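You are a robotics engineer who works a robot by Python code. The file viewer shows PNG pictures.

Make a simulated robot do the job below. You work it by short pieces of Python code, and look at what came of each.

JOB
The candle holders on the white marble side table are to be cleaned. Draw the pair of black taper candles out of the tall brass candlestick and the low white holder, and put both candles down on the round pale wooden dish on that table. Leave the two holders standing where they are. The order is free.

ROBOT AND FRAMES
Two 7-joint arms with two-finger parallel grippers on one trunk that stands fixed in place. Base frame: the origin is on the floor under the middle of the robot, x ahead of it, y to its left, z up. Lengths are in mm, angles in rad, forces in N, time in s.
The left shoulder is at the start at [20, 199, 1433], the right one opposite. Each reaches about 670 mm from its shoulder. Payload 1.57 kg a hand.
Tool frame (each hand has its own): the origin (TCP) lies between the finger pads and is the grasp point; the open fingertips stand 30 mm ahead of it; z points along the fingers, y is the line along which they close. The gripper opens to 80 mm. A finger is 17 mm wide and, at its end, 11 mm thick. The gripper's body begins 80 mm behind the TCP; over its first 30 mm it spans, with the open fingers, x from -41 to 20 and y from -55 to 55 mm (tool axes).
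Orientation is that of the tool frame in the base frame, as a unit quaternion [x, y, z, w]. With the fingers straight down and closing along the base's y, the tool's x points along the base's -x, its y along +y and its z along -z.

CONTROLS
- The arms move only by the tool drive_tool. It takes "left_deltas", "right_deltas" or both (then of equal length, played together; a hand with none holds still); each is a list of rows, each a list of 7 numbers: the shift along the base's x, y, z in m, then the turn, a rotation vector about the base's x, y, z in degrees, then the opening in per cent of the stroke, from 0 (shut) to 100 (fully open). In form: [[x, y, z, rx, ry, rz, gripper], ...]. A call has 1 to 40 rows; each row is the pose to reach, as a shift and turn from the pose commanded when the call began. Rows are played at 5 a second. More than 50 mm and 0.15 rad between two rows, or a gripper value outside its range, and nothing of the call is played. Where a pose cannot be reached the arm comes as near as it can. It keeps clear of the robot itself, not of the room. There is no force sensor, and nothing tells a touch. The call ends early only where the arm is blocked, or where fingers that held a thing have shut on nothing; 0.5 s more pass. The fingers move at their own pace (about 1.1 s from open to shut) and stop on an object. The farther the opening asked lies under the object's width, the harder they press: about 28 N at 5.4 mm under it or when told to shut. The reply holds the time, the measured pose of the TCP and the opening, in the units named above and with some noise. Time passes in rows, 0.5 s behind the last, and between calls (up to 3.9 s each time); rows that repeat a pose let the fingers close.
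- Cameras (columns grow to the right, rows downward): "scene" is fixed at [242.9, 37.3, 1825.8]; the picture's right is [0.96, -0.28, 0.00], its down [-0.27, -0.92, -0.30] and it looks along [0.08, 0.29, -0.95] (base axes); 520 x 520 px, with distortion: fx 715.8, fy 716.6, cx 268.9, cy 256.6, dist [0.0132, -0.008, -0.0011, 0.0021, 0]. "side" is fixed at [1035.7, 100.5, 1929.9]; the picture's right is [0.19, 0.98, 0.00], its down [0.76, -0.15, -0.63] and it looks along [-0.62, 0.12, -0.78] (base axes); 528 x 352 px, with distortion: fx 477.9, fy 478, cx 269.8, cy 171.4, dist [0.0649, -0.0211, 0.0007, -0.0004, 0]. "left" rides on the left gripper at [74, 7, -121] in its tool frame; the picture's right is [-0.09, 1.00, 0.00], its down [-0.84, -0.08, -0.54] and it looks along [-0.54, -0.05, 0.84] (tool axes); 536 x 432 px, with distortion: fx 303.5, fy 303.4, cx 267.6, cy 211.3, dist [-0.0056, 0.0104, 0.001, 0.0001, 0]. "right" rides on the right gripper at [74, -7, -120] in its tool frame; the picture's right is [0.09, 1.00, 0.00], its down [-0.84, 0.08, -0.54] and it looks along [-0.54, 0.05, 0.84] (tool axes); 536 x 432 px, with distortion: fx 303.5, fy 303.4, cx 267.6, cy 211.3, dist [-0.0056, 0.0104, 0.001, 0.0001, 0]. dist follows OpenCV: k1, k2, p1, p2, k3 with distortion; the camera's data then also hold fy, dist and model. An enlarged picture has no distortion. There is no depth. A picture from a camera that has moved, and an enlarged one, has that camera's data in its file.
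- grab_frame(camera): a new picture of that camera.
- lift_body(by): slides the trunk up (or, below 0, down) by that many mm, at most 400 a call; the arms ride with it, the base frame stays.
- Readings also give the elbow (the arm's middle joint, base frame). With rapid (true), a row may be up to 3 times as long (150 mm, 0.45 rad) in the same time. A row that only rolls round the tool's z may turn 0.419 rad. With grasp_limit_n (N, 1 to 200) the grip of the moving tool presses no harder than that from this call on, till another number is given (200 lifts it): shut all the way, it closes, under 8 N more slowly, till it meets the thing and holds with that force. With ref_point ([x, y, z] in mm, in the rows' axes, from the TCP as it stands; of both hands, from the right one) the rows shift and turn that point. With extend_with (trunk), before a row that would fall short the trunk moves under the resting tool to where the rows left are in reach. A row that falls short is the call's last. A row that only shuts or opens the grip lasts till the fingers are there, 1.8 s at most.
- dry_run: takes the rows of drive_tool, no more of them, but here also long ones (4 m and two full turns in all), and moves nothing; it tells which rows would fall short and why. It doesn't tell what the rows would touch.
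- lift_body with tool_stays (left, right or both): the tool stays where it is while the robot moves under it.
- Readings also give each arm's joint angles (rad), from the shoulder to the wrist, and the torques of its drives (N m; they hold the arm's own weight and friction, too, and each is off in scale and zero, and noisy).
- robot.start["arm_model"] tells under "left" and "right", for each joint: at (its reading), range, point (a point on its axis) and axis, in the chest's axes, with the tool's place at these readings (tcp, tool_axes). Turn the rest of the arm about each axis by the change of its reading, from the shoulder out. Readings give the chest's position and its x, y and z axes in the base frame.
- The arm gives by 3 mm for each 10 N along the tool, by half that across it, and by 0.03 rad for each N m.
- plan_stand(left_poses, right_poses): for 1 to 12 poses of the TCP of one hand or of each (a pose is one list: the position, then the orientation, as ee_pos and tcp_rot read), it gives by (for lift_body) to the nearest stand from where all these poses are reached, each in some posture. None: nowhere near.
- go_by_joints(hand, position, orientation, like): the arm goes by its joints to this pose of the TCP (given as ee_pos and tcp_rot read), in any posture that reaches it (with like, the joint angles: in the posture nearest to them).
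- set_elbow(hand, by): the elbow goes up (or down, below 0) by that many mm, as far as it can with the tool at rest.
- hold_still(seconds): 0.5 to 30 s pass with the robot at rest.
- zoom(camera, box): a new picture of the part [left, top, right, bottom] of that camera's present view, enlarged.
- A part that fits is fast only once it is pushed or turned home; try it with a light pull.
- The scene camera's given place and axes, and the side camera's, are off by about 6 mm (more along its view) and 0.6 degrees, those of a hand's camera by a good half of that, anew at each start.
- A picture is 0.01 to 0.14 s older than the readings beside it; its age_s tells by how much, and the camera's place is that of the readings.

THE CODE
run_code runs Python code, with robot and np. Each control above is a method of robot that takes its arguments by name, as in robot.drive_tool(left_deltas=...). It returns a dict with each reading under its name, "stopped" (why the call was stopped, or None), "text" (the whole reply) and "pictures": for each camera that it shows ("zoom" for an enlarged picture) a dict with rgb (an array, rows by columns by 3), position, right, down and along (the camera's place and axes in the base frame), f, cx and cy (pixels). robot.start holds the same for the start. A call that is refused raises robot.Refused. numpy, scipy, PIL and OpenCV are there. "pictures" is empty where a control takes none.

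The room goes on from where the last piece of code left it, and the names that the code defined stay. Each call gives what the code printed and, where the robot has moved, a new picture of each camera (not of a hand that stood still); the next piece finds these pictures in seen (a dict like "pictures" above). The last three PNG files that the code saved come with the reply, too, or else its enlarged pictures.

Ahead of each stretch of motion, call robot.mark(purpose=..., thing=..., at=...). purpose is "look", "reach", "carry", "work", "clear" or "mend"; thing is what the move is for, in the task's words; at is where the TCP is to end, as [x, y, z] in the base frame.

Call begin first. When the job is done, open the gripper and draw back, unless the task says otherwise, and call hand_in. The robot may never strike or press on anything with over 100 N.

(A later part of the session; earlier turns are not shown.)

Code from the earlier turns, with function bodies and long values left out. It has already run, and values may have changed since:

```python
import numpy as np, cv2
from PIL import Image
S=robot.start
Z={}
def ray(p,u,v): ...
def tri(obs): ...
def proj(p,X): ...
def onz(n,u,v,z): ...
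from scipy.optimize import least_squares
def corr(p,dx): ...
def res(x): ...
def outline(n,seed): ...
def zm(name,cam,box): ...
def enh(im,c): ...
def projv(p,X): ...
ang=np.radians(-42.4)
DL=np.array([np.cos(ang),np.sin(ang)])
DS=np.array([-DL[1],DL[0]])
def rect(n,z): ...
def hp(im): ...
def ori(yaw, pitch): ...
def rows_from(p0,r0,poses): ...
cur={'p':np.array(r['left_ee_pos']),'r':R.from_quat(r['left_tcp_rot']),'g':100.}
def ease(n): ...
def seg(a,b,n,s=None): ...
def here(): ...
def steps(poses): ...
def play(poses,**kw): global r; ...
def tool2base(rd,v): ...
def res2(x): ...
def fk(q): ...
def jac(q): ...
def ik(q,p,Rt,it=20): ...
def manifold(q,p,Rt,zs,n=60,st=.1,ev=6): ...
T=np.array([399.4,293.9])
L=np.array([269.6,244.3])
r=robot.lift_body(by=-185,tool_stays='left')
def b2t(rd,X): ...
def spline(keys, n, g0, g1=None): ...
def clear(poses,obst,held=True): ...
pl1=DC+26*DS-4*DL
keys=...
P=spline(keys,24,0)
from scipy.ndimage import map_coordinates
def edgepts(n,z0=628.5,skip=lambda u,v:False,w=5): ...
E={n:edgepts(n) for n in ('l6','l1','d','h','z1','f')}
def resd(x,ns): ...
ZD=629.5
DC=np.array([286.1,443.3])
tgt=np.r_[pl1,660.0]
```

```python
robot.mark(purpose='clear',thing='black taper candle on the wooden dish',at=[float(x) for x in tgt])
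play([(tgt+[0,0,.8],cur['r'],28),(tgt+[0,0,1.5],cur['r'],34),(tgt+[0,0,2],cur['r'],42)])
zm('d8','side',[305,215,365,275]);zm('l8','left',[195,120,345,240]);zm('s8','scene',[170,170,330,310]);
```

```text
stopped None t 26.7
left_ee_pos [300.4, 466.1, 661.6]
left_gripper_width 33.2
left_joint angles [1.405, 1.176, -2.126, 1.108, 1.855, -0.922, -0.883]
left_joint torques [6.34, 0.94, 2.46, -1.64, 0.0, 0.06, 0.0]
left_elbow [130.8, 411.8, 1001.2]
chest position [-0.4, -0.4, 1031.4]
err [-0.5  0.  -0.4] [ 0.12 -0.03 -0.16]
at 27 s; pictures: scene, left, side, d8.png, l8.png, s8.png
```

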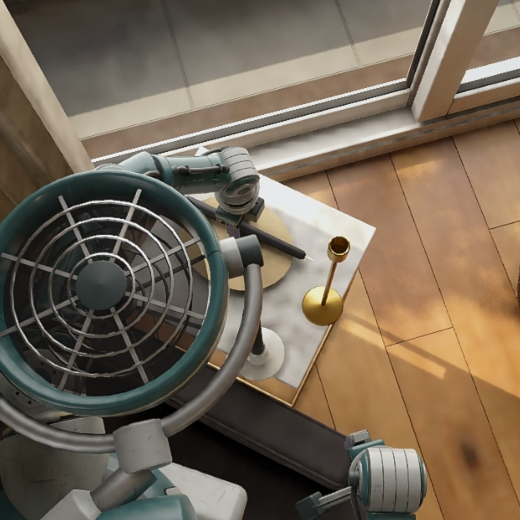

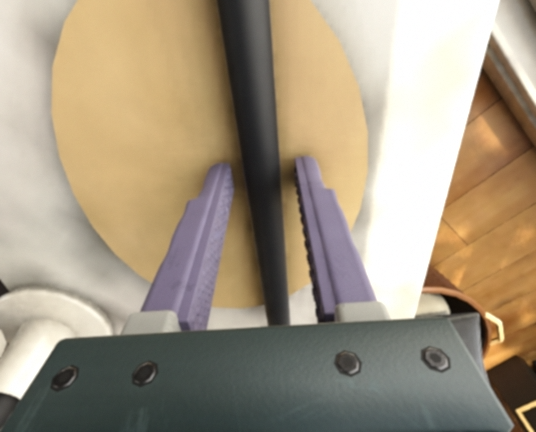

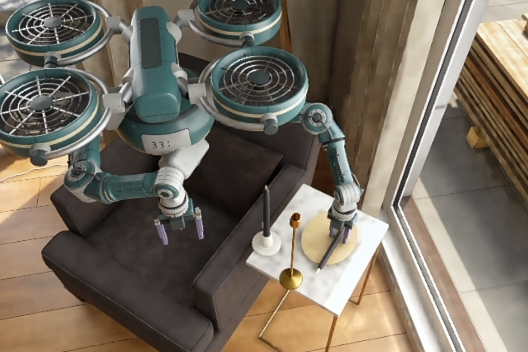

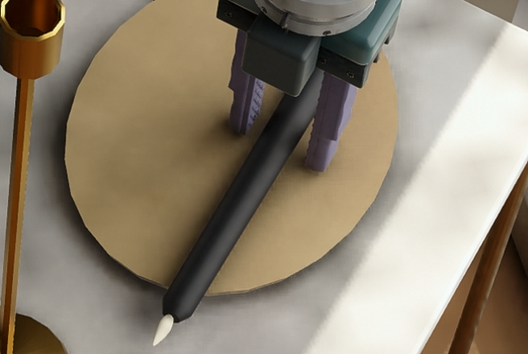

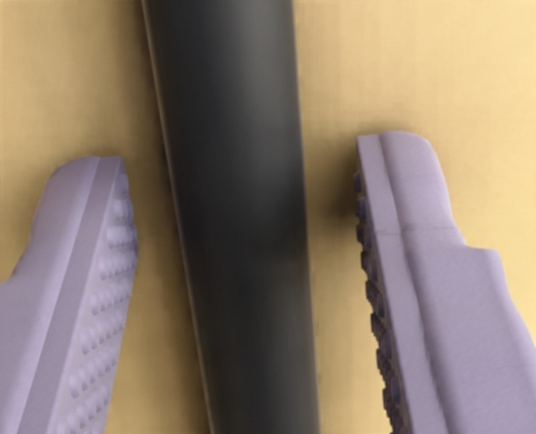

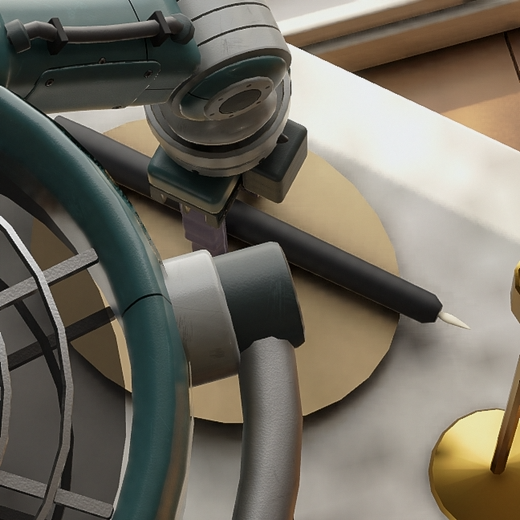

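```python
Image.fromarray(cv2.resize(np.clip((S['pictures']['side']['rgb'][40:330,150:350]/255.)**.5*255,0,255).astype(np.uint8),None,fx=3,fy=3,interpolation=cv2.INTER_CUBIC)).save('chair.png')
Image.fromarray(np.clip((Z['d2']['rgb']/255.)**.5*255,0,255).astype(np.uint8)).save('chair2.png')
print(tri([('scene',360,445),('r3',90,217),('left1',127,158)]))
for z in (560,580,600): print(z,[ (onz('j',u,v,z),round(onz('j',u,v,z)[:2]@DS)) for u,v in ((235,103),(519,250))])
```

```text
(array([399.6,  54.5, 568.2]), [6.3, 6.9, 13.0])
560 [(array([ 45.3, 386.1, 560. ]), 316), (array([255.3, 188.7, 560. ]), 311)]
580 [(array([ 48.3, 380.5, 580. ]), 314), (array([255. , 186.3, 580. ]), 310)]
600 [(array([ 51.3, 375. , 600. ]), 312), (array([254.7, 183.9, 600. ]), 308)]
at 27 s; pictures: chair.png, chair2.png
```

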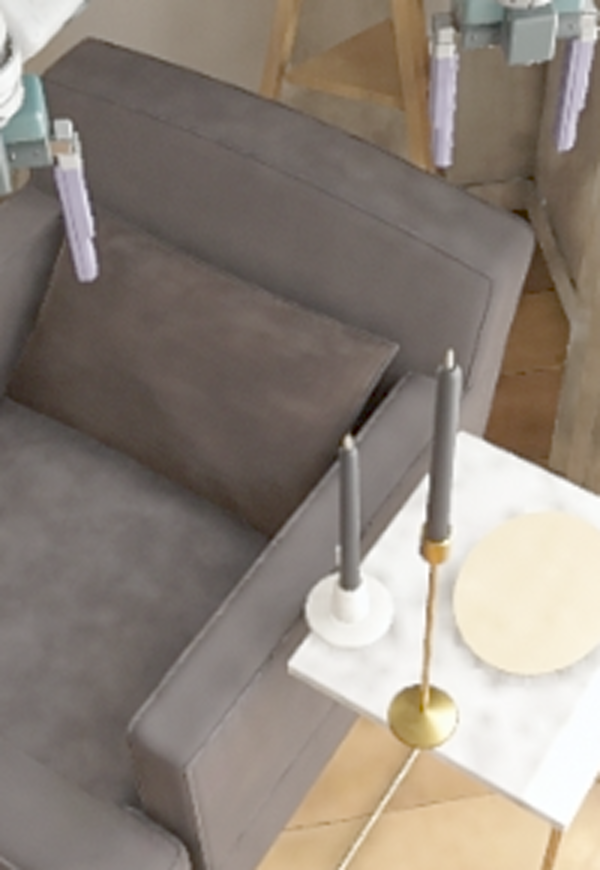

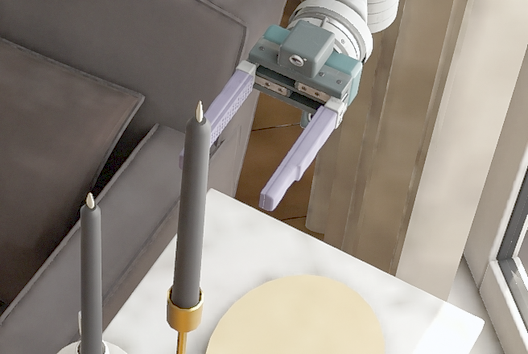

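```python
for c in (295,312,325):
    o,d=ray(Z['side'],314.3,133.3);X=o+d*(c-o[:2]@DS)/(d[:2]@DS);print(c,X.round(0),round(X[:2]@DL),onz('side',165,66.7,X[2]))
print('cushion',tri([('j',113,182),('d2',143,94)]),'arm rear',tri([('j',142,160),('d2',157,124)]))
for yaw in (-55,-65,-72):
    h2=ori(yaw,0).as_matrix()[:,2];g2=np.r_[L,776]-22.5*h2;pre=g2-55*h2
    a0=cur['p']
    keys=[(0,*a0,-42.4,90.6),(.14,*a0[:2],a0[2]+32,-42.4,88),(.55,*(a0[:2]*.5+pre[:2]*.5),755,(yaw-42.4)/2,48),(1,*pre,yaw,0)]
    P=spline(keys,22,42,60)
    print(yaw,steps(P),[min(c) for c in clear(P,[(T,946,16),(L,922,12)],False)])
    print(robot.dry_run(left_deltas=rows_from(cur['p'],cur['r'],P+[(g2,ori(yaw,0),45),(g2+[0,0,55],ori(yaw,0),45),(np.r_[DC-26*DS,700],ori(-42.4,90),45),(np.r_[DC-26*DS,660],ori(-42.4,90),45)]))['text'])
    qq=np.array(r['left_joint angles']);ch=np.array(r['chest position']);prev=here()
    for i,ps in enumerate(P+[(g2,ori(yaw,0),45)]):
        for s_ in seg(prev,ps,5,np.arange(1,6)/5): qq=ik(qq,s_[0]-ch,s_[1].as_matrix())
        prev=ps;f_=fk(qq)[2]
        if i%4==1 or i==22:print(ps[0].round(0),qq.round(2),(f_[3]+ch).round(0),(f_[5]+ch).round(0))
    manifold(qq,g2-ch,ori(yaw,0).as_matrix(),ch[2],n=24,ev=4)
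```

```text
295 [-91. 483. 702.] -393 [-561.3  -16.   701.6]
312 [-51. 469. 745.] -354 [-504.7  -11.8  745.3]
325 [-21. 459. 779.] -325 [-461.3   -8.6  778.7]
cushion (array([-54.3, 344.4, 651.3]), [20.0, 20.0]) arm rear (array([-34. , 359.9, 621.8]), [16.7, 16.7])
-55 (np.float64(17.511779837516034), 0.11822161205684902) [109, 37]
left hand would fall short: row 23, 24 (row 23: joint 2, 3 at its end (1 is at the shoulder); short by 51.0 mm and 0.0 rad; another posture of the arm reaches the last pose; with extend_with the robot looks for a place from which the rows are in reach)
[301. 466. 669.] [ 1.43  1.2  -2.12  1.13  1.85 -0.95 -0.88] [ 125.  413. 1003.] [302. 465. 879.]
[298. 460. 709.] [ 1.57  1.38 -2.08  1.3   1.82 -1.01 -0.91] [  88.  429. 1019.] [281. 476. 918.]
[274. 411. 745.] [ 1.63  1.73 -2.06  1.61  2.09 -0.89 -1.23] [   6.  438. 1018.] [202. 487. 926.]
[253. 366. 763.] [ 1.82  1.91 -2.33  1.63  2.58 -0.91 -1.78] [-36. 430. 998.] [145. 497. 887.]
[234. 327. 774.] [ 2.2   2.05 -2.75  1.49  2.87 -1.17 -2.15] [-49. 415. 952.] [112. 492. 819.]
[225. 308. 776.] [ 2.42  2.17 -2.95  1.37  2.91 -1.36 -2.23] [-47. 399. 917.] [105. 480. 776.]
[257. 263. 776.] [ 2.51  2.19 -3.04  1.54  2.87 -1.14 -2.2 ] [-40. 395. 906.] [136. 435. 776.]
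1 [ 2.51  2.19 -3.04  1.54  2.87 -1.14 -2.2 ] [-40. 395. 906.] OUT
1 [ 2.56  2.36 -2.88  1.54  2.62 -1.22 -2.01] [-50. 372. 879.] OUT
1 [ 2.64  2.54 -2.73  1.54  2.38 -1.34 -1.85] [-51. 344. 853.] OUT
1 [ 2.74  2.71 -2.57  1.54  2.15 -1.5  -1.71] [-41. 313. 828.] OUT
1 [ 2.87  2.86 -2.39  1.54  1.95 -1.69 -1.61] [-21. 282. 809.] OUT
1 [ 3.03  3.   -2.2   1.54  1.76 -1.89 -1.55] [  8. 255. 798.] OUT
-1 [ 2.51  2.19 -3.04  1.54  2.87 -1.14 -2.2 ] [-40. 395. 906.] OUT
-1 [ 2.51  2.03 -3.22  1.54  3.12 -1.12 -2.39] [-23. 413. 930.] OUT
-1 [ 2.58  1.88 -3.44  1.54  3.34 -1.13 -2.56] [ -2. 424. 949.] OUT
-1 [ 2.75  1.79 -3.73  1.54  3.5  -1.16 -2.68] [ 15. 429. 962.] OUT
-1 [ 2.98  1.74 -4.02  1.54  3.6  -1.19 -2.75] [ 27. 431. 969.] OUT
-1 [ 3.23  1.72 -4.32  1.54  3.66 -1.21 -2.8 ] [ 35. 432. 974.] OUT
-65 (np.float64(16.682851236304725), 0.12181513008755698) [102, 37]
left hand would fall short: row 16, 17, 18, 19, 20, 21, 22, 23, 24, 25 (row 16: joint 3, 5 at its end (1 is at the shoulder); short by 7.0 mm and 0.087 rad; another posture of the arm reaches the last pose; with extend_with the robot looks for a place from which the rows are in reach)
[301. 466. 669.] [ 1.43  1.2  -2.12  1.13  1.85 -0.95 -0.88] [ 125.  413. 1003.] [302. 465. 879.]
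[298. 460. 709.] [ 1.57  1.37 -2.08  1.3   1.82 -1.01 -0.92] [  89.  429. 1018.] [281. 476. 918.]
[278. 413. 745.] [ 1.62  1.68 -2.05  1.54  2.15 -0.93 -1.32] [  17.  439. 1019.] [211. 494. 926.]
[260. 370. 763.] [ 1.72  1.75 -2.32  1.48  2.75 -1.01 -1.94] [  -2.  437. 1010.] [167. 512. 887.]
[245. 333. 774.] [ 1.59  1.43 -2.78  1.27  3.62 -1.42 -2.66] [  63.  434. 1008.] [149. 514. 819.]
[237. 315. 776.] [ 1.19  1.22 -2.68  1.11  3.91 -1.75 -2.84] [ 98. 419. 975.] [148. 505. 776.]
[260. 265. 776.] [ 1.33  1.21 -2.68  1.35  3.89 -1.51 -2.88] [107. 418. 985.] [171. 455. 776.]
1 [ 1.33  1.21 -2.68  1.35  3.89 -1.51 -2.88] [107. 419. 985.] OUT
1 [ 1.15  1.29 -2.38  1.35  3.75 -1.44 -2.8 ] [ 88. 424. 980.] OUT
1 [ 0.93  1.33 -2.07  1.35  3.65 -1.4  -2.73] [ 75. 426. 974.] OUT
1 [ 0.69  1.35 -1.77  1.35  3.57 -1.38 -2.68] [ 65. 427. 969.] OUT
1 [ 0.45  1.36 -1.46  1.35  3.49 -1.36 -2.63] [ 56. 427. 964.] OUT
1 [ 0.21  1.34 -1.16  1.35  3.41 -1.34 -2.57] [ 47. 426. 958.] OUT
-1 [ 1.33  1.21 -2.68  1.35  3.89 -1.51 -2.88] [107. 419. 985.] OUT
-1 [ 1.43  1.08 -2.96  1.35  4.06 -1.62 -2.98] [132. 408. 990.] OUT
-1 [ 1.45  0.91 -3.2   1.35  4.26 -1.77 -3.07] [161. 389. 988.] OUT
-1 [ 1.41  0.73 -3.41  1.35  4.47 -1.96 -3.14] [186. 364. 978.] OUT
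-1 [ 1.33  0.56 -3.6   1.35  4.69 -2.15 -3.17] [204. 337. 961.] OUT
-1 [ 1.22  0.42 -3.79  1.35  4.93 -2.34 -3.15] [213. 310. 939.] OUT
-72 (np.float64(16.19981042921781), 0.12543659339746155) [96, 37]
left hand would fall short: row 15, 16, 17, 18, 19, 20, 21, 22, 23, 24, 25 (row 15: joint 3, 5 at its end (1 is at the shoulder); short by 5.0 mm and 0.052 rad; another posture of the arm reaches the last pose; with extend_with the robot looks for a place from which the rows are in reach)
[301. 466. 669.] [ 1.43  1.2  -2.12  1.13  1.85 -0.95 -0.88] [ 125.  413. 1003.] [302. 465. 879.]
[299. 461. 709.] [ 1.57  1.37 -2.08  1.29  1.82 -1.01 -0.92] [  89.  428. 1018.] [282. 477. 918.]
[282. 414. 745.] [ 1.6   1.65 -2.05  1.49  2.18 -0.95 -1.39] [  25.  439. 1020.] [218. 498. 926.]
[266. 372. 763.] [ 1.62  1.65 -2.27  1.37  2.84 -1.09 -2.04] [  22.  439. 1015.] [184. 521. 887.]
[252. 336. 774.] [ 1.29  1.35 -2.45  1.08  3.54 -1.54 -2.58] [ 80. 428. 993.] [177. 527. 819.]
[246. 318. 776.] [ 1.01  1.16 -2.4   0.87  3.77 -1.84 -2.68] [105. 410. 955.] [181. 518. 776.]
[263. 266. 776.] [ 1.16  1.2  -2.4   1.19  3.71 -1.56 -2.73] [107. 415. 973.] [198. 465. 776.]
1 [ 1.16  1.2  -2.4   1.19  3.71 -1.56 -2.73] [107. 415. 973.] OUT
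1 [ 0.97  1.25 -2.1   1.19  3.58 -1.52 -2.65] [ 93. 419. 966.] OUT
1 [ 0.76  1.28 -1.78  1.19  3.47 -1.49 -2.58] [ 81. 420. 959.] OUT
1 [ 0.54  1.28 -1.47  1.19  3.37 -1.47 -2.51] [ 70. 420. 952.] OUT
1 [ 0.32  1.26 -1.16  1.19  3.26 -1.46 -2.44] [ 60. 420. 944.] OUT
1 [ 0.12  1.22 -0.86  1.19  3.14 -1.46 -2.36] [ 49. 417. 934.] OUT
-1 [ 1.16  1.2  -2.4   1.19  3.71 -1.56 -2.73] [107. 415. 973.] OUT
-1 [ 1.31  1.11 -2.71  1.19  3.86 -1.63 -2.82] [127. 408. 978.] OUT
-1 [ 1.39  0.98 -2.98  1.19  4.06 -1.74 -2.92] [150. 395. 981.] OUT
-1 [ 1.4   0.82 -3.23  1.19  4.27 -1.88 -3.01] [174. 376. 978.] OUT
-1 [ 1.35  0.66 -3.46  1.19  4.49 -2.05 -3.07] [194. 353. 967.] OUT
-1 [ 1.27  0.51 -3.67  1.19  4.73 -2.22 -3.09] [206. 328. 950.] OUT
at 27 s; pictures: scene, side
```

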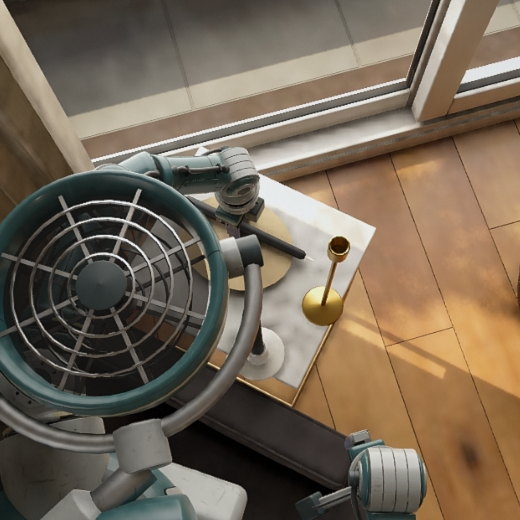

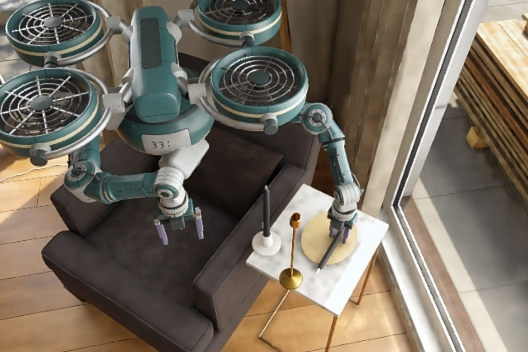

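```python
qn=np.array(r['left_joint angles'])
manifold(qn,cur['p']-ch,cur['r'].as_matrix(),ch[2],n=32,ev=4)
def sim(q0,start,poses,ev=3,pr=True):
    qq=np.array(q0,float);prev=start;Q=[]
    for i,ps in enumerate(poses):
        for s_ in seg(prev,ps,3,np.arange(1,4)/3): qq=ik(qq,s_[0]-ch,s_[1].as_matrix())
        prev=ps;f_=fk(qq)[2];Q.append(qq)
        if pr and (i%ev==1 or i==len(poses)-1):print(ps[0].round(0),qq.round(2),(f_[3]+ch).round(0),(f_[5]+ch).round(0))
    return np.array(Q)
for yaw in (-42.4,-50,-60):
    h2=ori(yaw,0).as_matrix()[:,2];g2=np.r_[L,776]-22.5*h2
    print(yaw);manifold([-.4,.7,.3,1.5,2.5,-1.3,-2],g2-ch,ori(yaw,0).as_matrix(),ch[2],n=13,ev=4)
```

```text
1 [ 1.41  1.18 -2.12  1.1   1.86 -0.93 -0.9 ] [129. 411. 999.] ok
1 [ 1.21  1.21 -1.81  1.1   1.72 -1.01 -0.87] [120. 413. 987.] ok
1 [ 1.01  1.21 -1.5   1.1   1.6  -1.09 -0.87] [113. 414. 975.] ok
1 [ 0.81  1.2  -1.19  1.1   1.48 -1.16 -0.87] [107. 413. 963.] ok
1 [ 0.63  1.15 -0.87  1.1   1.34 -1.25 -0.88] [101. 409. 948.] ok
1 [ 0.48  1.08 -0.57  1.1   1.18 -1.36 -0.92] [ 97. 403. 930.] ok
1 [ 0.38  0.97 -0.28  1.1   0.99 -1.47 -0.98] [ 96. 392. 909.] ok
1 [ 0.35  0.83 -0.02  1.1   0.77 -1.58 -1.07] [100. 376. 889.] ok
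-1 [ 1.41  1.18 -2.12  1.1   1.86 -0.93 -0.9 ] [129. 411. 999.] ok
-1 [ 1.57  1.12 -2.42  1.1   2.04 -0.84 -0.94] [ 140.  407. 1011.] ok
-1 [ 1.68  1.04 -2.69  1.1   2.26 -0.75 -1.02] [ 153.  399. 1023.] OUT
-1 [ 1.74  0.94 -2.92  1.1   2.53 -0.68 -1.15] [ 168.  389. 1031.] OUT
-1 [ 1.76  0.84 -3.11  1.1   2.82 -0.63 -1.31] [ 182.  377. 1036.] OUT
-1 [ 1.76  0.74 -3.27  1.1   3.13 -0.61 -1.48] [ 195.  364. 1038.] OUT
-1 [ 1.73  0.65 -3.42  1.1   3.44 -0.62 -1.66] [ 208.  349. 1036.] OUT
-1 [ 1.69  0.55 -3.58  1.1   3.74 -0.67 -1.83] [ 219.  334. 1031.] OUT
-42.4
1 [-0.72  0.55  0.41  1.75  2.49 -1.04 -1.96] [-93. 332. 866.] ok
1 [-0.62  0.38  0.54  1.75  2.26 -1.18 -1.79] [-88. 300. 841.] ok
1 [-0.5   0.21  0.7   1.75  2.05 -1.36 -1.66] [-72. 265. 819.] ok
1 [-0.35  0.06  0.87  1.75  1.87 -1.57 -1.58] [-45. 233. 802.] ok
-1 [-0.72  0.55  0.41  1.75  2.49 -1.04 -1.96] [-93. 332. 866.] ok
-1 [-0.8   0.71  0.3   1.75  2.75 -0.94 -2.15] [-88. 361. 890.] ok
-1 [-0.85  0.87  0.19  1.75  3.02 -0.9  -2.37] [-76. 385. 913.] OUT
-1 [-0.89  1.03  0.07  1.75  3.28 -0.9  -2.59] [-58. 405. 935.] OUT
-50
1 [-0.63  0.64  0.37  1.63  2.5  -1.17 -1.94] [-69. 350. 867.] ok
1 [-0.53  0.47  0.52  1.63  2.27 -1.31 -1.78] [-65. 319. 841.] ok
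1 [-0.41  0.3   0.68  1.63  2.06 -1.49 -1.66] [-50. 286. 818.] ok
1 [-0.26  0.16  0.85  1.63  1.87 -1.7  -1.57] [-24. 256. 802.] ok
-1 [-0.63  0.64  0.37  1.63  2.5  -1.17 -1.94] [-69. 350. 867.] ok
-1 [-0.7   0.82  0.24  1.63  2.76 -1.08 -2.13] [-63. 377. 893.] ok
-1 [-0.74  0.98  0.1   1.63  3.02 -1.03 -2.33] [-49. 399. 918.] OUT
-1 [-0.75  1.15 -0.06  1.63  3.27 -1.03 -2.53] [-29. 416. 940.] OUT
-60
1 [-0.46  0.75  0.27  1.45  2.5  -1.36 -1.93] [-33. 367. 868.] ok
1 [-0.38  0.58  0.44  1.45  2.27 -1.5  -1.78] [-30. 339. 842.] ok
1 [-0.27  0.42  0.62  1.45  2.05 -1.67 -1.67] [-16. 309. 821.] ok
1 [-0.14  0.27  0.81  1.45  1.85 -1.86 -1.59] [  8. 281. 806.] ok
-1 [-0.46  0.75  0.27  1.45  2.5  -1.36 -1.93] [-33. 367. 868.] ok
-1 [-0.51  0.92  0.09  1.45  2.75 -1.27 -2.1 ] [-26. 391. 894.] ok
-1 [-0.51  1.09 -0.1   1.45  2.99 -1.22 -2.28] [-12. 409. 919.] OUT
-1 [-0.43  1.22 -0.35  1.45  3.21 -1.21 -2.44] [  5. 421. 940.] OUT
at 27 s; pictures: none, as the robot has not moved
```

```python
def path2(yaw,zm_,ym,n=24,back=55):
    h2=ori(yaw,0).as_matrix()[:,2];g2=np.r_[L,776]-22.5*h2;pre=g2-back*h2;a0=cur['p']
    keys=[(0,*a0,-42.4,90.6),(.12,*a0[:2],a0[2]+28,-42.4,87),(.55,*(a0[:2]*.6+pre[:2]*.4+[10,0]),zm_,ym,46),(1,*pre,yaw,0)]
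    return spline(keys,n,42,60),g2
for yaw,zm_,ym in ((-58,705,-55),(-58,720,-55),(-58,705,-45),(-64,705,-58),(-64,720,-50)):
    P,g2=path2(yaw,zm_,ym)
    print(yaw,zm_,ym,steps(P),[min(c) for c in clear(P,[(T,946,16),(L,922,12)],False)])
    print(robot.dry_run(left_deltas=rows_from(cur['p'],cur['r'],P+[(g2,ori(yaw,0),45),(g2+[0,0,55],ori(yaw,0),45),(np.r_[DC-26*DS,700],ori(-42.4,90),45),(np.r_[DC-26*DS,660],ori(-42.4,90),45)]))['text'])
    sim(qn,here(),P,ev=4)
```

```text
-58 705 -55 (np.float64(16.684880704519383), 0.10560678376766189) [99, 37]
every row is in reach
[301. 466. 669.] [ 1.43  1.2  -2.12  1.13  1.85 -0.94 -0.89] [ 124.  413. 1003.] [301. 466. 879.]
[300. 463. 694.] [ 1.5   1.34 -2.08  1.23  1.89 -0.95 -0.98] [  96.  426. 1013.] [280. 481. 902.]
[291. 432. 700.] [ 1.37  1.48 -2.02  1.27  2.37 -0.83 -1.54] [  61.  435. 1011.] [230. 507. 886.]
[278. 395. 709.] [ 1.14  1.47 -2.03  1.18  3.08 -0.98 -2.2 ] [  57.  434. 1001.] [188. 525. 846.]
[257. 354. 736.] [ 0.94  1.45 -2.05  1.17  3.51 -1.27 -2.56] [ 55. 433. 990.] [150. 520. 809.]
[232. 316. 771.] [ 0.8   1.42 -2.07  1.28  3.73 -1.5  -2.79] [ 52. 432. 982.] [121. 494. 780.]
[229. 310. 776.] [ 0.79  1.42 -2.07  1.3   3.75 -1.53 -2.82] [ 52. 432. 981.] [117. 488. 776.]
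-58 720 -55 (np.float64(15.083600620180658), 0.10560678376766189) [99, 37]
every row is in reach
[301. 466. 668.] [ 1.43  1.2  -2.12  1.12  1.85 -0.94 -0.89] [ 124.  413. 1003.] [301. 466. 878.]
[300. 463. 698.] [ 1.51  1.35 -2.08  1.24  1.88 -0.96 -0.98] [  94.  427. 1014.] [280. 481. 906.]
[291. 432. 710.] [ 1.42  1.51 -2.03  1.31  2.32 -0.86 -1.5 ] [  56.  436. 1014.] [230. 507. 896.]
[278. 395. 725.] [ 1.26  1.53 -2.08  1.24  2.99 -0.98 -2.12] [  47.  437. 1009.] [188. 525. 862.]
[257. 354. 748.] [ 1.08  1.49 -2.15  1.23  3.47 -1.25 -2.53] [  48.  435. 1000.] [150. 520. 821.]
[232. 316. 772.] [ 0.92  1.42 -2.2   1.29  3.75 -1.51 -2.8 ] [ 55. 432. 985.] [121. 494. 782.]
[229. 310. 776.] [ 0.89  1.41 -2.21  1.3   3.77 -1.55 -2.83] [ 56. 431. 982.] [117. 488. 776.]
-58 705 -45 (np.float64(16.684880704519383), 0.10059523697490853) [100, 37]
every row is in reach
[301. 466. 669.] [ 1.43  1.2  -2.12  1.13  1.85 -0.94 -0.89] [ 124.  413. 1003.] [301. 466. 879.]
[300. 463. 694.] [ 1.5   1.34 -2.08  1.24  1.89 -0.95 -0.97] [  95.  426. 1013.] [280. 481. 902.]
[291. 432. 700.] [ 1.4   1.53 -2.04  1.37  2.31 -0.74 -1.38] [  50.  436. 1014.] [221. 499. 886.]
[278. 395. 709.] [ 1.26  1.57 -2.15  1.37  3.15 -0.78 -2.17] [  36.  438. 1011.] [167. 508. 846.]
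[257. 354. 736.] [ 1.11  1.51 -2.26  1.32  3.63 -1.16 -2.64] [  44.  436. 1001.] [132. 507. 809.]
[232. 316. 771.] [ 0.98  1.41 -2.3   1.3   3.78 -1.51 -2.83] [ 57. 432. 985.] [118. 492. 780.]
[229. 310. 776.] [ 0.96  1.4  -2.3   1.3   3.79 -1.56 -2.85] [ 59. 431. 983.] [117. 488. 776.]
-64 705 -58 (np.float64(16.28317847124192), 0.10849627906830292) [95, 37]
every row is in reach
[301. 466. 669.] [ 1.43  1.2  -2.12  1.13  1.85 -0.94 -0.89] [ 124.  413. 1003.] [301. 466. 879.]
[300. 463. 694.] [ 1.5   1.34 -2.08  1.23  1.89 -0.95 -0.99] [  96.  426. 1013.] [281. 481. 902.]
[293. 433. 700.] [ 1.36  1.46 -2.01  1.24  2.39 -0.86 -1.58] [  65.  434. 1010.] [234. 510. 886.]
[282. 396. 709.] [ 1.1   1.42 -1.98  1.07  3.05 -1.07 -2.21] [ 69. 431. 995.] [200. 532. 846.]
[262. 357. 736.] [ 0.89  1.37 -1.97  1.01  3.43 -1.39 -2.5 ] [ 69. 428. 978.] [171. 532. 809.]
[239. 319. 771.] [ 0.76  1.35 -1.96  1.11  3.62 -1.59 -2.68] [ 64. 427. 970.] [147. 508. 780.]
[236. 314. 776.] [ 0.74  1.35 -1.96  1.14  3.64 -1.62 -2.7 ] [ 63. 427. 969.] [144. 503. 776.]
-64 720 -50 (np.float64(14.638021200674208), 0.10252470912590075) [96, 37]
every row is in reach
[301. 466. 668.] [ 1.43  1.2  -2.12  1.12  1.85 -0.94 -0.89] [ 124.  413. 1003.] [301. 466. 878.]
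[300. 463. 698.] [ 1.51  1.35 -2.08  1.24  1.88 -0.96 -0.97] [  94.  427. 1014.] [280. 481. 906.]
[293. 433. 710.] [ 1.43  1.53 -2.04  1.35  2.29 -0.81 -1.4 ] [  50.  437. 1015.] [226. 503. 896.]
[282. 396. 725.] [ 1.31  1.56 -2.12  1.3   3.01 -0.9  -2.09] [  40.  437. 1012.] [182. 520. 862.]
[262. 357. 748.] [ 1.14  1.47 -2.22  1.2   3.5  -1.26 -2.53] [ 53. 434. 998.] [155. 523. 821.]
[239. 319. 772.] [ 0.96  1.34 -2.24  1.14  3.71 -1.6  -2.73] [ 71. 427. 976.] [144. 507. 782.]
[236. 314. 776.] [ 0.94  1.33 -2.24  1.14  3.73 -1.65 -2.75] [ 73. 426. 972.] [144. 503. 776.]
at 27 s; pictures: scene, side
```

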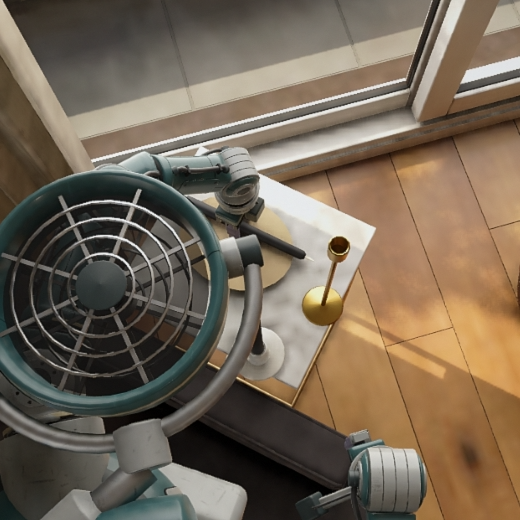

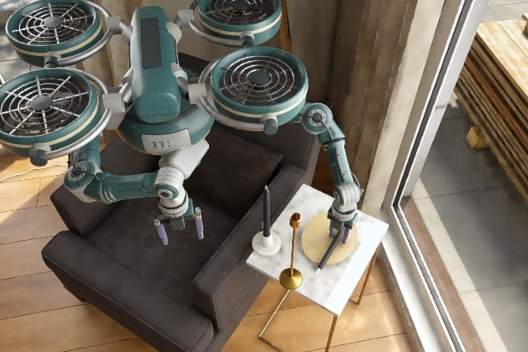

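```python
YAW=-62;h2=ori(YAW,0).as_matrix()[:,2]
g2=np.r_[L,776]-22*h2;pre=g2-50*h2;a0=cur['p']
keys=[(0,*a0,-42.4,90.6),(.13,*a0[:2],a0[2]+31,-42.4,87),(.55,*(a0[:2]*.6+pre[:2]*.4+[12,0]),708,-58,46),(1,*pre,YAW,0)]
P=spline(keys,25,42,58)
d=robot.dry_run(left_deltas=rows_from(cur['p'],cur['r'],P+[(g2,ori(YAW,0),45),(g2+[0,0,55],ori(YAW,0),45),(np.r_[DC-26*DS,700],ori(-42.4,90),45),(np.r_[DC-26*DS,660],ori(-42.4,90),45)]))['text'];print(d)
if d.startswith('every'):
    robot.mark(purpose='reach',thing='black taper candle in the low white holder',at=[float(x) for x in g2])
    play(P)
zm('d9','side',[235,170,345,280]);zm('l9','left',[180,130,360,310]);zm('r9','right',[416,0,536,100]);
```

```text
every row is in reach
stopped None t 32.3
left_ee_pos [235.4, 307.1, 776.4]
left_gripper_width 45.1
left_joint angles [-0.496, 1.002, 0.063, 1.225, 2.822, -1.489, -2.175]
left_joint torques [1.34, 7.31, 2.94, 0.73, 0.8, -0.4, -0.05]
left_elbow [-19.9, 400.7, 906.8]
chest position [0.4, 0.5, 1031.9]
err [-0.4 -0.8  0.4] [ 0.14 -0.08  0.24]
at 32 s; pictures: scene, left, side, d9.png, l9.png, r9.png
```

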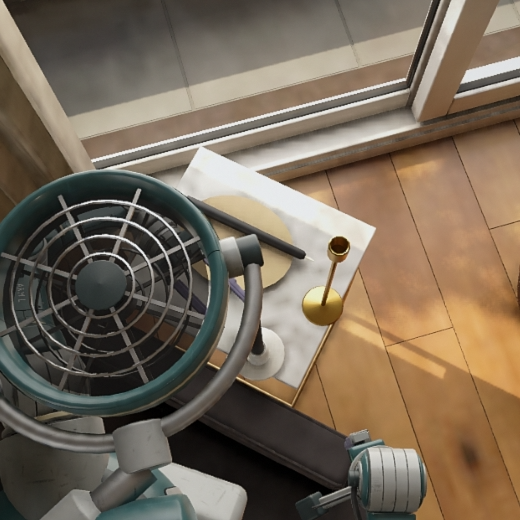

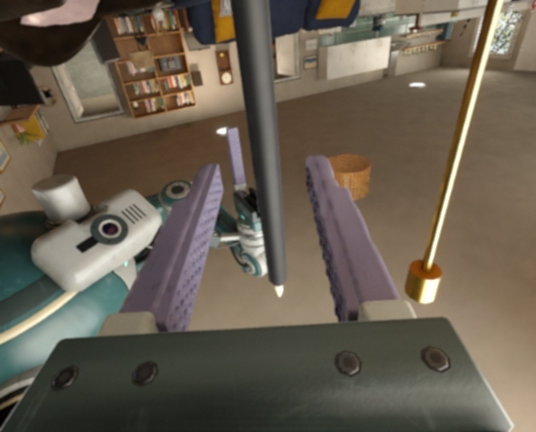

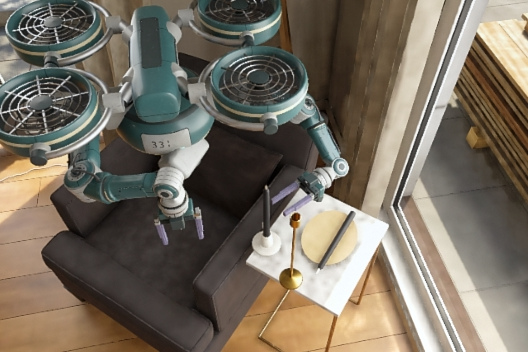

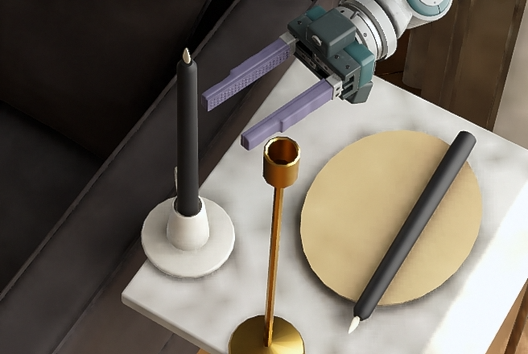

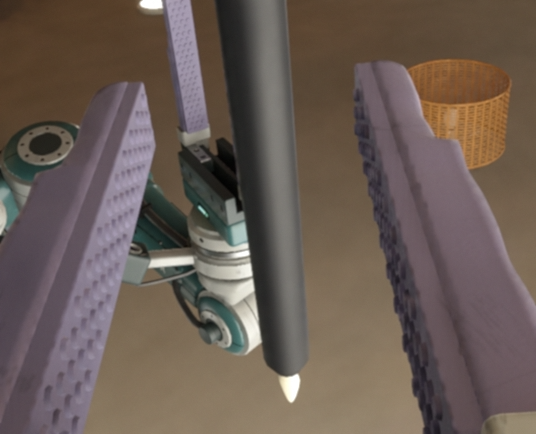

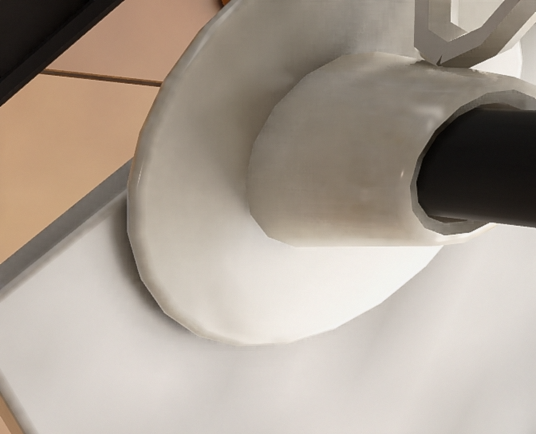

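```python
for k,o in {'wick':[('l9',292,402),('d9',186,48),('b',255,108)],'wick2':[('l9',292,402),('d9',186,48)],'f-hi':[('l9',155,148),('d9',207,96)],'f-lo':[('l9',143,83),('d9',208,111)],'f+hi':[('l9',356,130),('d9',241,135)]}.items():
    X,e=tri(o);print(k,X,e,b2t(r,X))
print(b2t(r,np.r_[L,776]))
for z in (740,776,850): print(z,proj(Z['l9'],np.r_[L,z]),proj(Z['l9'],np.r_[L,z]+cur['r'].apply([0,1,0])))
for v in (20,60,120):
    row=Z['l9']['rgb'][v,205:310].astype(float);s=(row[:,0]-row[:,2])/row.mean(1);i=np.where(s<.2)[0];print(v,i.min()+205,i.max()+205,(i.min()+i.max())/2+205)
```

```text
wick [269.7 243.4 923.4] [1.2, 0.4, 0.9] [-147.1    0.4   72.1]
wick2 [268.2 244.1 921.5] [0.2, 0.2] [-145.2   -0.6   70.8]
f-hi [225.1 271.2 784.7] [1.8, 1.8] [ -8.4 -26.   26.7]
f-lo [226.7 271.8 766.8] [0.3, 0.3] [  9.5 -24.4  27. ]
f+hi [268.3 293.3 782.7] [0.9, 0.9] [-6.3 22.5 27.7]
[ 0.3  0.4 71.5]
740 [247.50109041 -99.44523317] [251.5031679  -99.83556419]
776 [260.78496241  38.45346444] [264.40225649  38.13244622]
850 [281.34986043 251.93584786] [284.37022104 251.70880238]
20 219 286 252.5
60 224 289 256.5
120 205 293 249.0
at 32 s; pictures: none, as the robot has not moved
```

```python
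g2=np.r_[L,776]-22*h2+ori(YAW,0).apply([0,-1.8,0])
P=seg(here(),(g2,ori(YAW,0),45),7)
d=robot.dry_run(left_deltas=rows_from(cur['p'],cur['r'],P+[(g2+[0,0,60],ori(YAW,0),45)]))['text'];print(d)
if d.startswith('every'):
    robot.mark(purpose='reach',thing='black taper candle in the low white holder',at=[float(x) for x in g2])
    play(P)
zm('d10','side',[240,175,320,255]);zm('l10','left',[195,120,345,240]);zm('s10','scene',[210,295,300,385]);
print(b2t(r,np.r_[L,776]))
```

```text
every row is in reach
stopped None t 34.3
left_ee_pos [257.9, 260.0, 775.7]
left_gripper_width 35.3
left_joint angles [-0.443, 0.813, 0.185, 1.415, 2.573, -1.363, -1.983]
left_joint torques [1.89, 6.46, 2.68, 1.11, 0.85, -0.35, -0.05]
left_elbow [-26.8, 374.6, 878.8]
chest position [0.2, 0.7, 1032.0]
err [ 0.2 -2.9 -0.3] [-0.18  0.01  0.06]
[-0.3  2.9 19.4]
at 34 s; pictures: scene, left, side, d10.png, l10.png, s10.png
```

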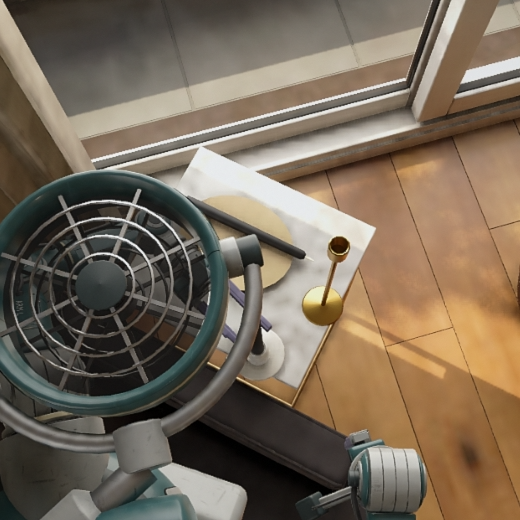

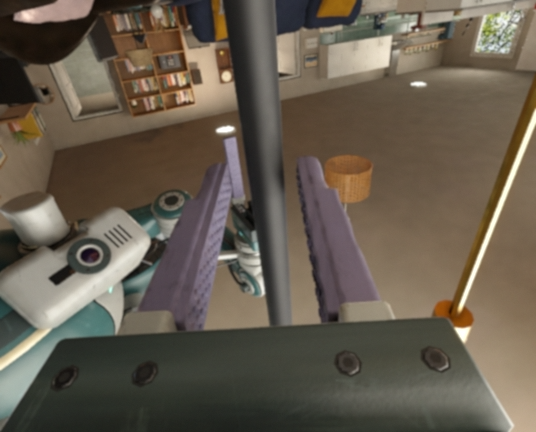

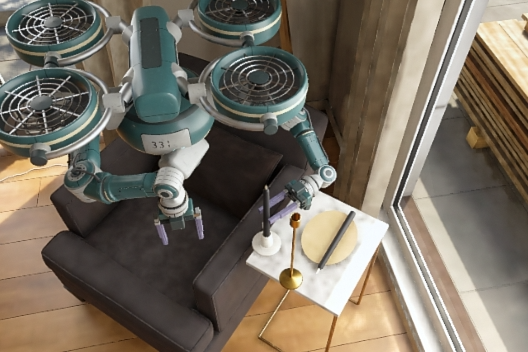

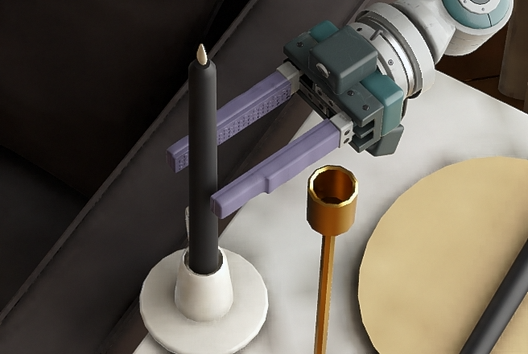

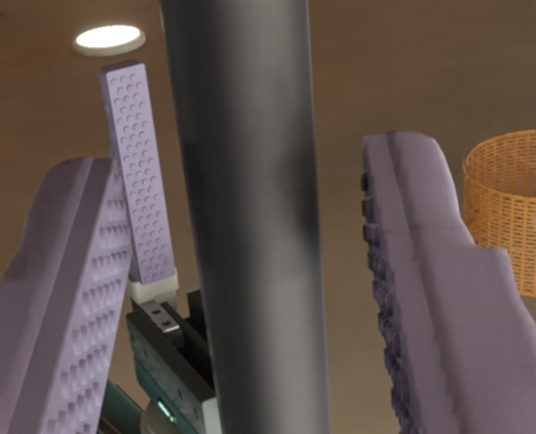

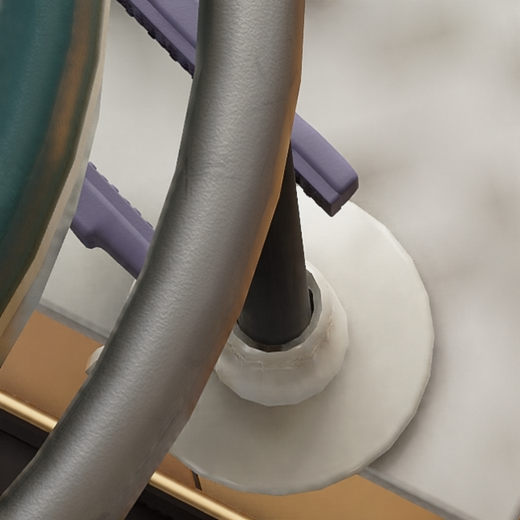

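```python
for k,o in {'f+hi':[('s10',333,190),('d10',210,197)],'f+lo':[('s10',331,216),('d10',212,216)],'wick':[('b',255,108),('d10',201,43)]}.items():
    X,e=tri(o);print(k,X,e,b2t(r,X))
g2=g2+[0,1.8,0]
robot.mark(purpose='reach',thing='black taper candle in the low white holder',at=[float(x) for x in g2])
play([(g2,cur['r'],34)])
o_=b2t(r,np.r_[L,776]);print(o_)
zm('l11','left',[195,120,345,240]);
```

```text
f+hi [289.4 247.  786.8] [1.8, 1.8] [-11.1  21.7  26.3]
f+lo [288.1 247.2 761.5] [0.3, 0.3] [14.2 20.7 25.5]
wick [270.6 243.4 925. ] [0.1, 0.1] [-149.3    3.1   21. ]
stopped None t 35.0
left_ee_pos [257.6, 264.4, 775.6]
left_gripper_width 29.2
left_joint angles [-0.428, 0.792, 0.211, 1.4, 2.539, -1.388, -1.96]
left_joint torques [2.4, 5.92, 2.56, 1.22, 0.8, -0.33, -0.03]
left_elbow [-24.2, 372.2, 871.8]
chest position [-0.7, -0.0, 1033.3]
err [-0.1 -0.3 -0.4] [-0.21  0.13 -0.05]
[-0.4  1.2 23.4]
at 35 s; pictures: scene, left, side, l11.png
```

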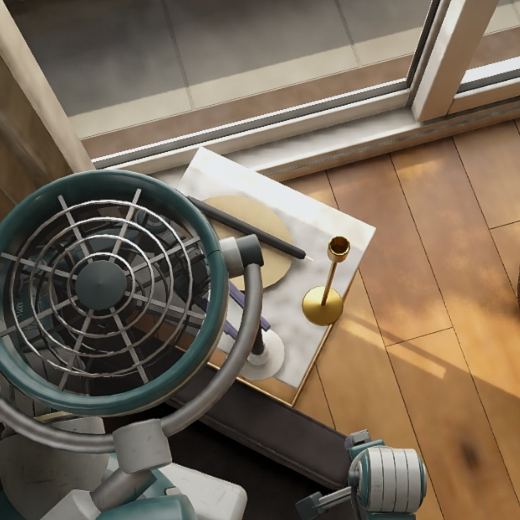

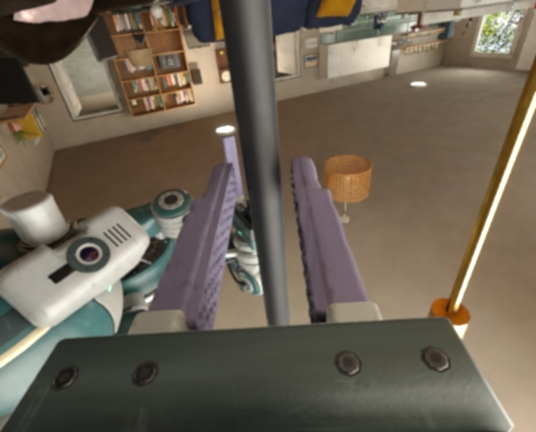

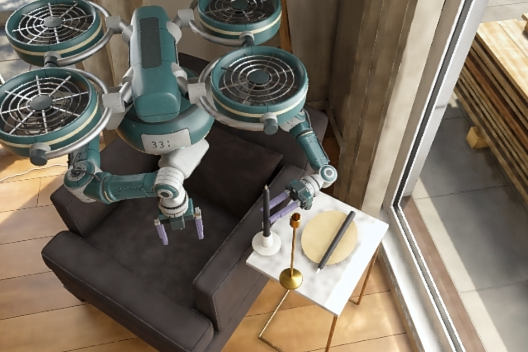

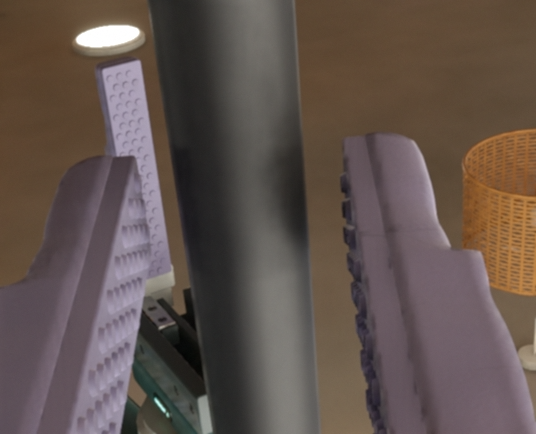

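```python
zm('s11','scene',[230,305,290,365]);zm('d11','side',[250,180,305,235])
def overlay(n,rd,w):
    im=cv2.resize(np.clip((Z[n]['rgb']/255.)**.6*255,0,255).astype(np.uint8),None,fx=1.6,fy=1.6,interpolation=cv2.INTER_CUBIC)
    for sy in (1,-1):
        for sx in (1,-1):
            cv2.circle(im,tuple(int(x) for x in proj(Z[n],tool2base(rd,[sx*8.5,sy*(w/2+1),30]))*1.6),2,(255,0,0),-1)
    for z in (676,776,903): cv2.circle(im,tuple(int(x) for x in proj(Z[n],np.r_[L,z])*1.6),2,(0,255,0),-1)
    Image.fromarray(im).save(n+'o.png')
overlay('s11',r,29.2);overlay('d11',r,29.2)
```

```text
at 35 s; pictures: d11.png, s11o.png, d11o.png
```

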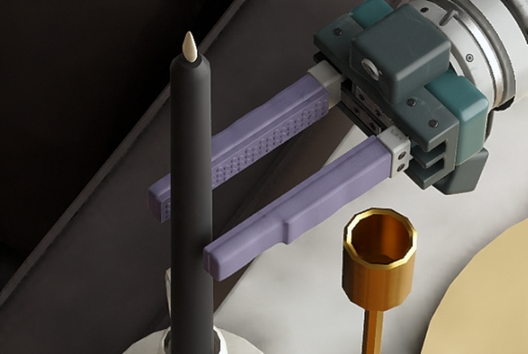

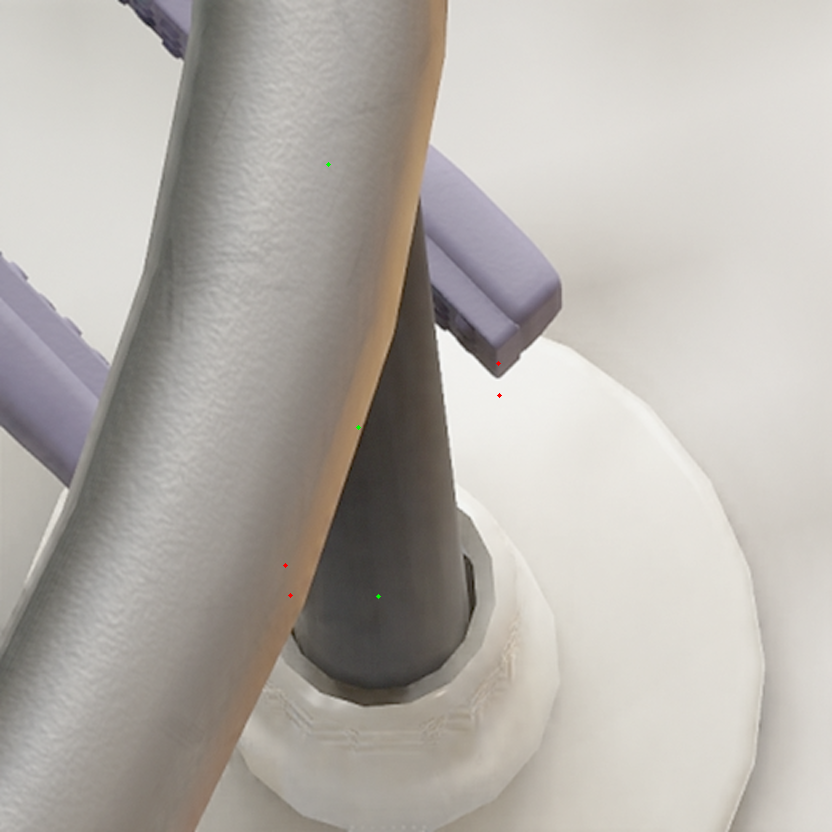

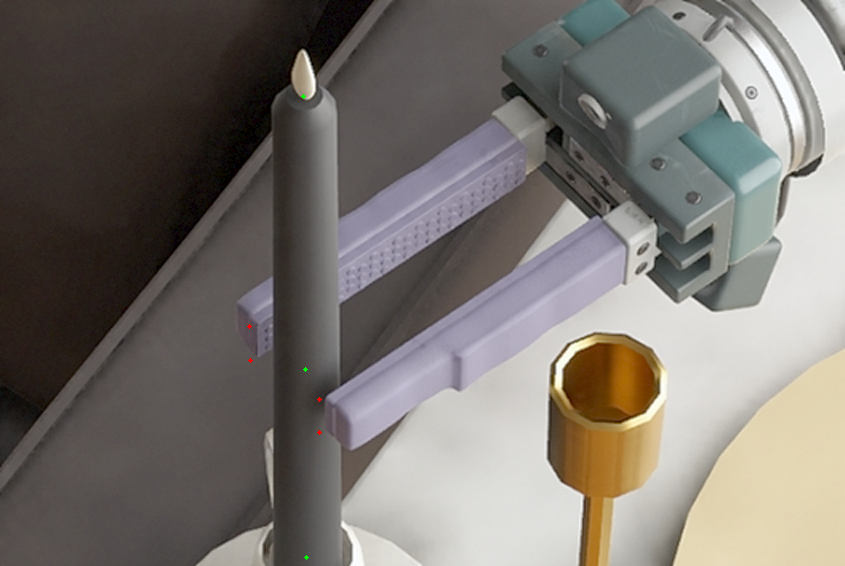

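```python
g2=g2+2.0*h2
robot.mark(purpose='reach',thing='black taper candle in the low white holder',at=[float(x) for x in g2])
play([(g2,cur['r'],34),(g2,cur['r'],0)],grasp_limit_n=18)
print(b2t(r,np.r_[L,776]))
robot.mark(purpose='work',thing='black taper candle in the low white holder',at=[float(x) for x in g2+[0,0,60]])
if 14<r['left_gripper_width']<22:
    play(seg(here(),(g2+[0,0,9],cur['r'],0),3))
zm('r12','right',[416,0,536,100]);zm('s12','scene',[230,305,290,365]);zm('d12','side',[240,175,320,255]);
```

```text
stopped None t 36.1
left_ee_pos [258.1, 262.5, 776.7]
left_gripper_width 17.9
left_joint angles [-0.422, 0.771, 0.23, 1.41, 2.51, -1.393, -1.939]
left_joint torques [1.47, 5.65, 2.65, 1.74, 0.74, -0.12, 0.01]
left_elbow [-24.5, 370.4, 868.4]
chest position [-0.7, -0.0, 1033.2]
err [-0.5 -0.4  0.7] [-0.32  0.1   0.06]
[ 0.8  1.6 21.5]
stopped None t 37.2
left_ee_pos [259.1, 262.5, 785.1]
left_gripper_width 17.9
left_joint angles [-0.438, 0.74, 0.3, 1.456, 2.464, -1.403, -1.88]
left_joint torques [1.65, 6.23, 2.9, 1.86, 1.0, -0.35, 0.02]
left_elbow [-28.6, 364.4, 871.4]
chest position [-0.7, -0.0, 1033.4]
err [ 0.5 -0.4  0.1] [-0.18  0.01  0.06]
at 37 s; pictures: scene, left, side, r12.png, s12.png, d12.png
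```

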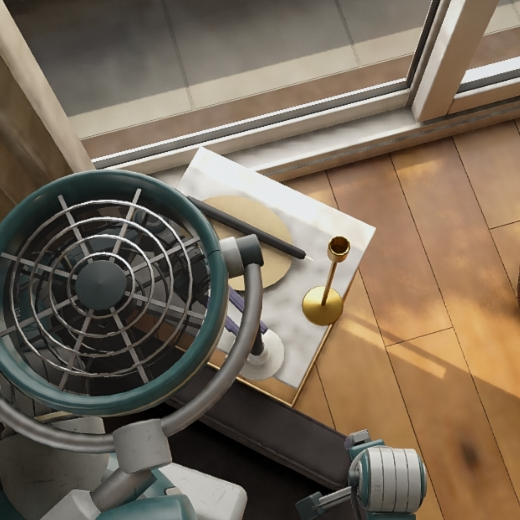

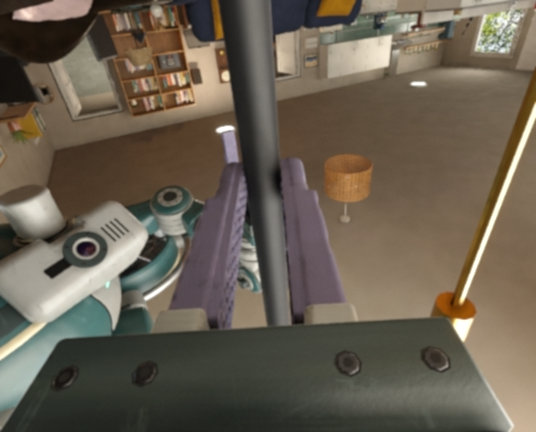

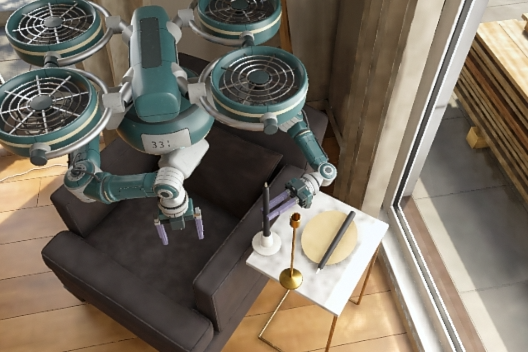

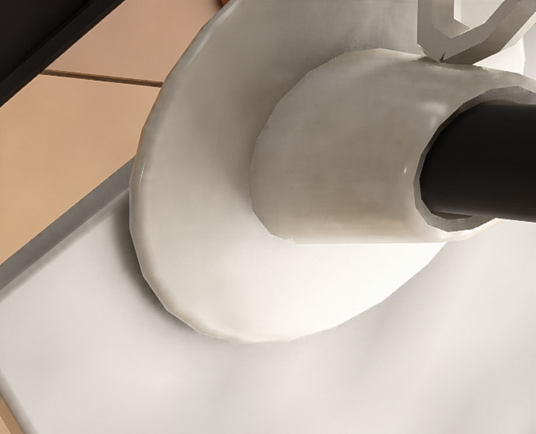

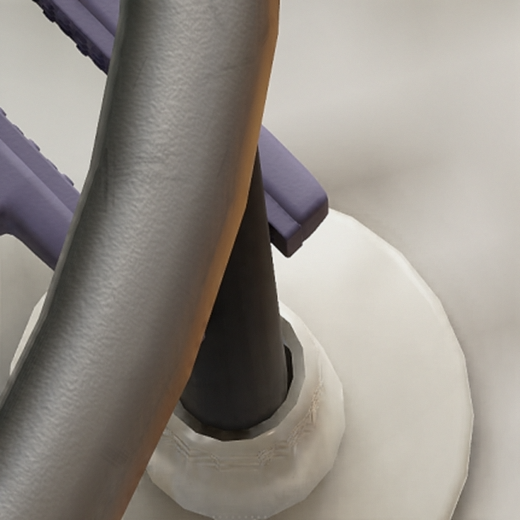

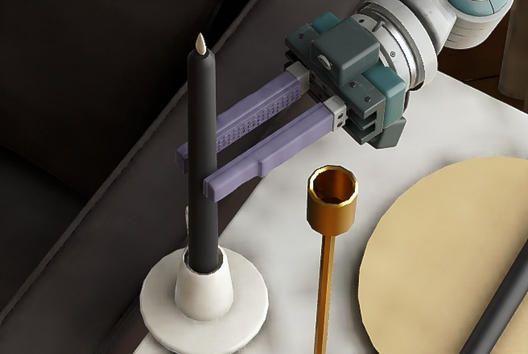

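```python
P=seg(here(),(g2+[0,0,58],cur['r'],0),9)
d=robot.dry_run(left_deltas=rows_from(cur['p'],cur['r'],P))['text'];print(d)
if d.startswith('every'):
    robot.mark(purpose='work',thing='black taper candle in the low white holder',at=[float(x) for x in g2+[0,0,58]])
    play(P)
zm('r13','right',[416,0,536,100]);zm('s13','scene',[210,295,300,385]);zm('d13','side',[235,165,325,260]);
```

```text
every row is in reach
stopped None t 39.4
left_ee_pos [258.0, 262.6, 833.7]
left_gripper_width 17.9
left_joint angles [-0.553, 0.782, 0.45, 1.669, 2.501, -1.33, -1.726]
left_joint torques [1.95, 5.31, 3.12, 1.54, 1.0, -0.19, -0.04]
left_elbow [-45.7, 377.1, 883.6]
chest position [-0.8, -0.0, 1033.4]
err [-0.6 -0.3 -0.3] [-0.14  0.08  0.02]
at 39 s; pictures: scene, left, side, r13.png, s13.png, d13.png
```

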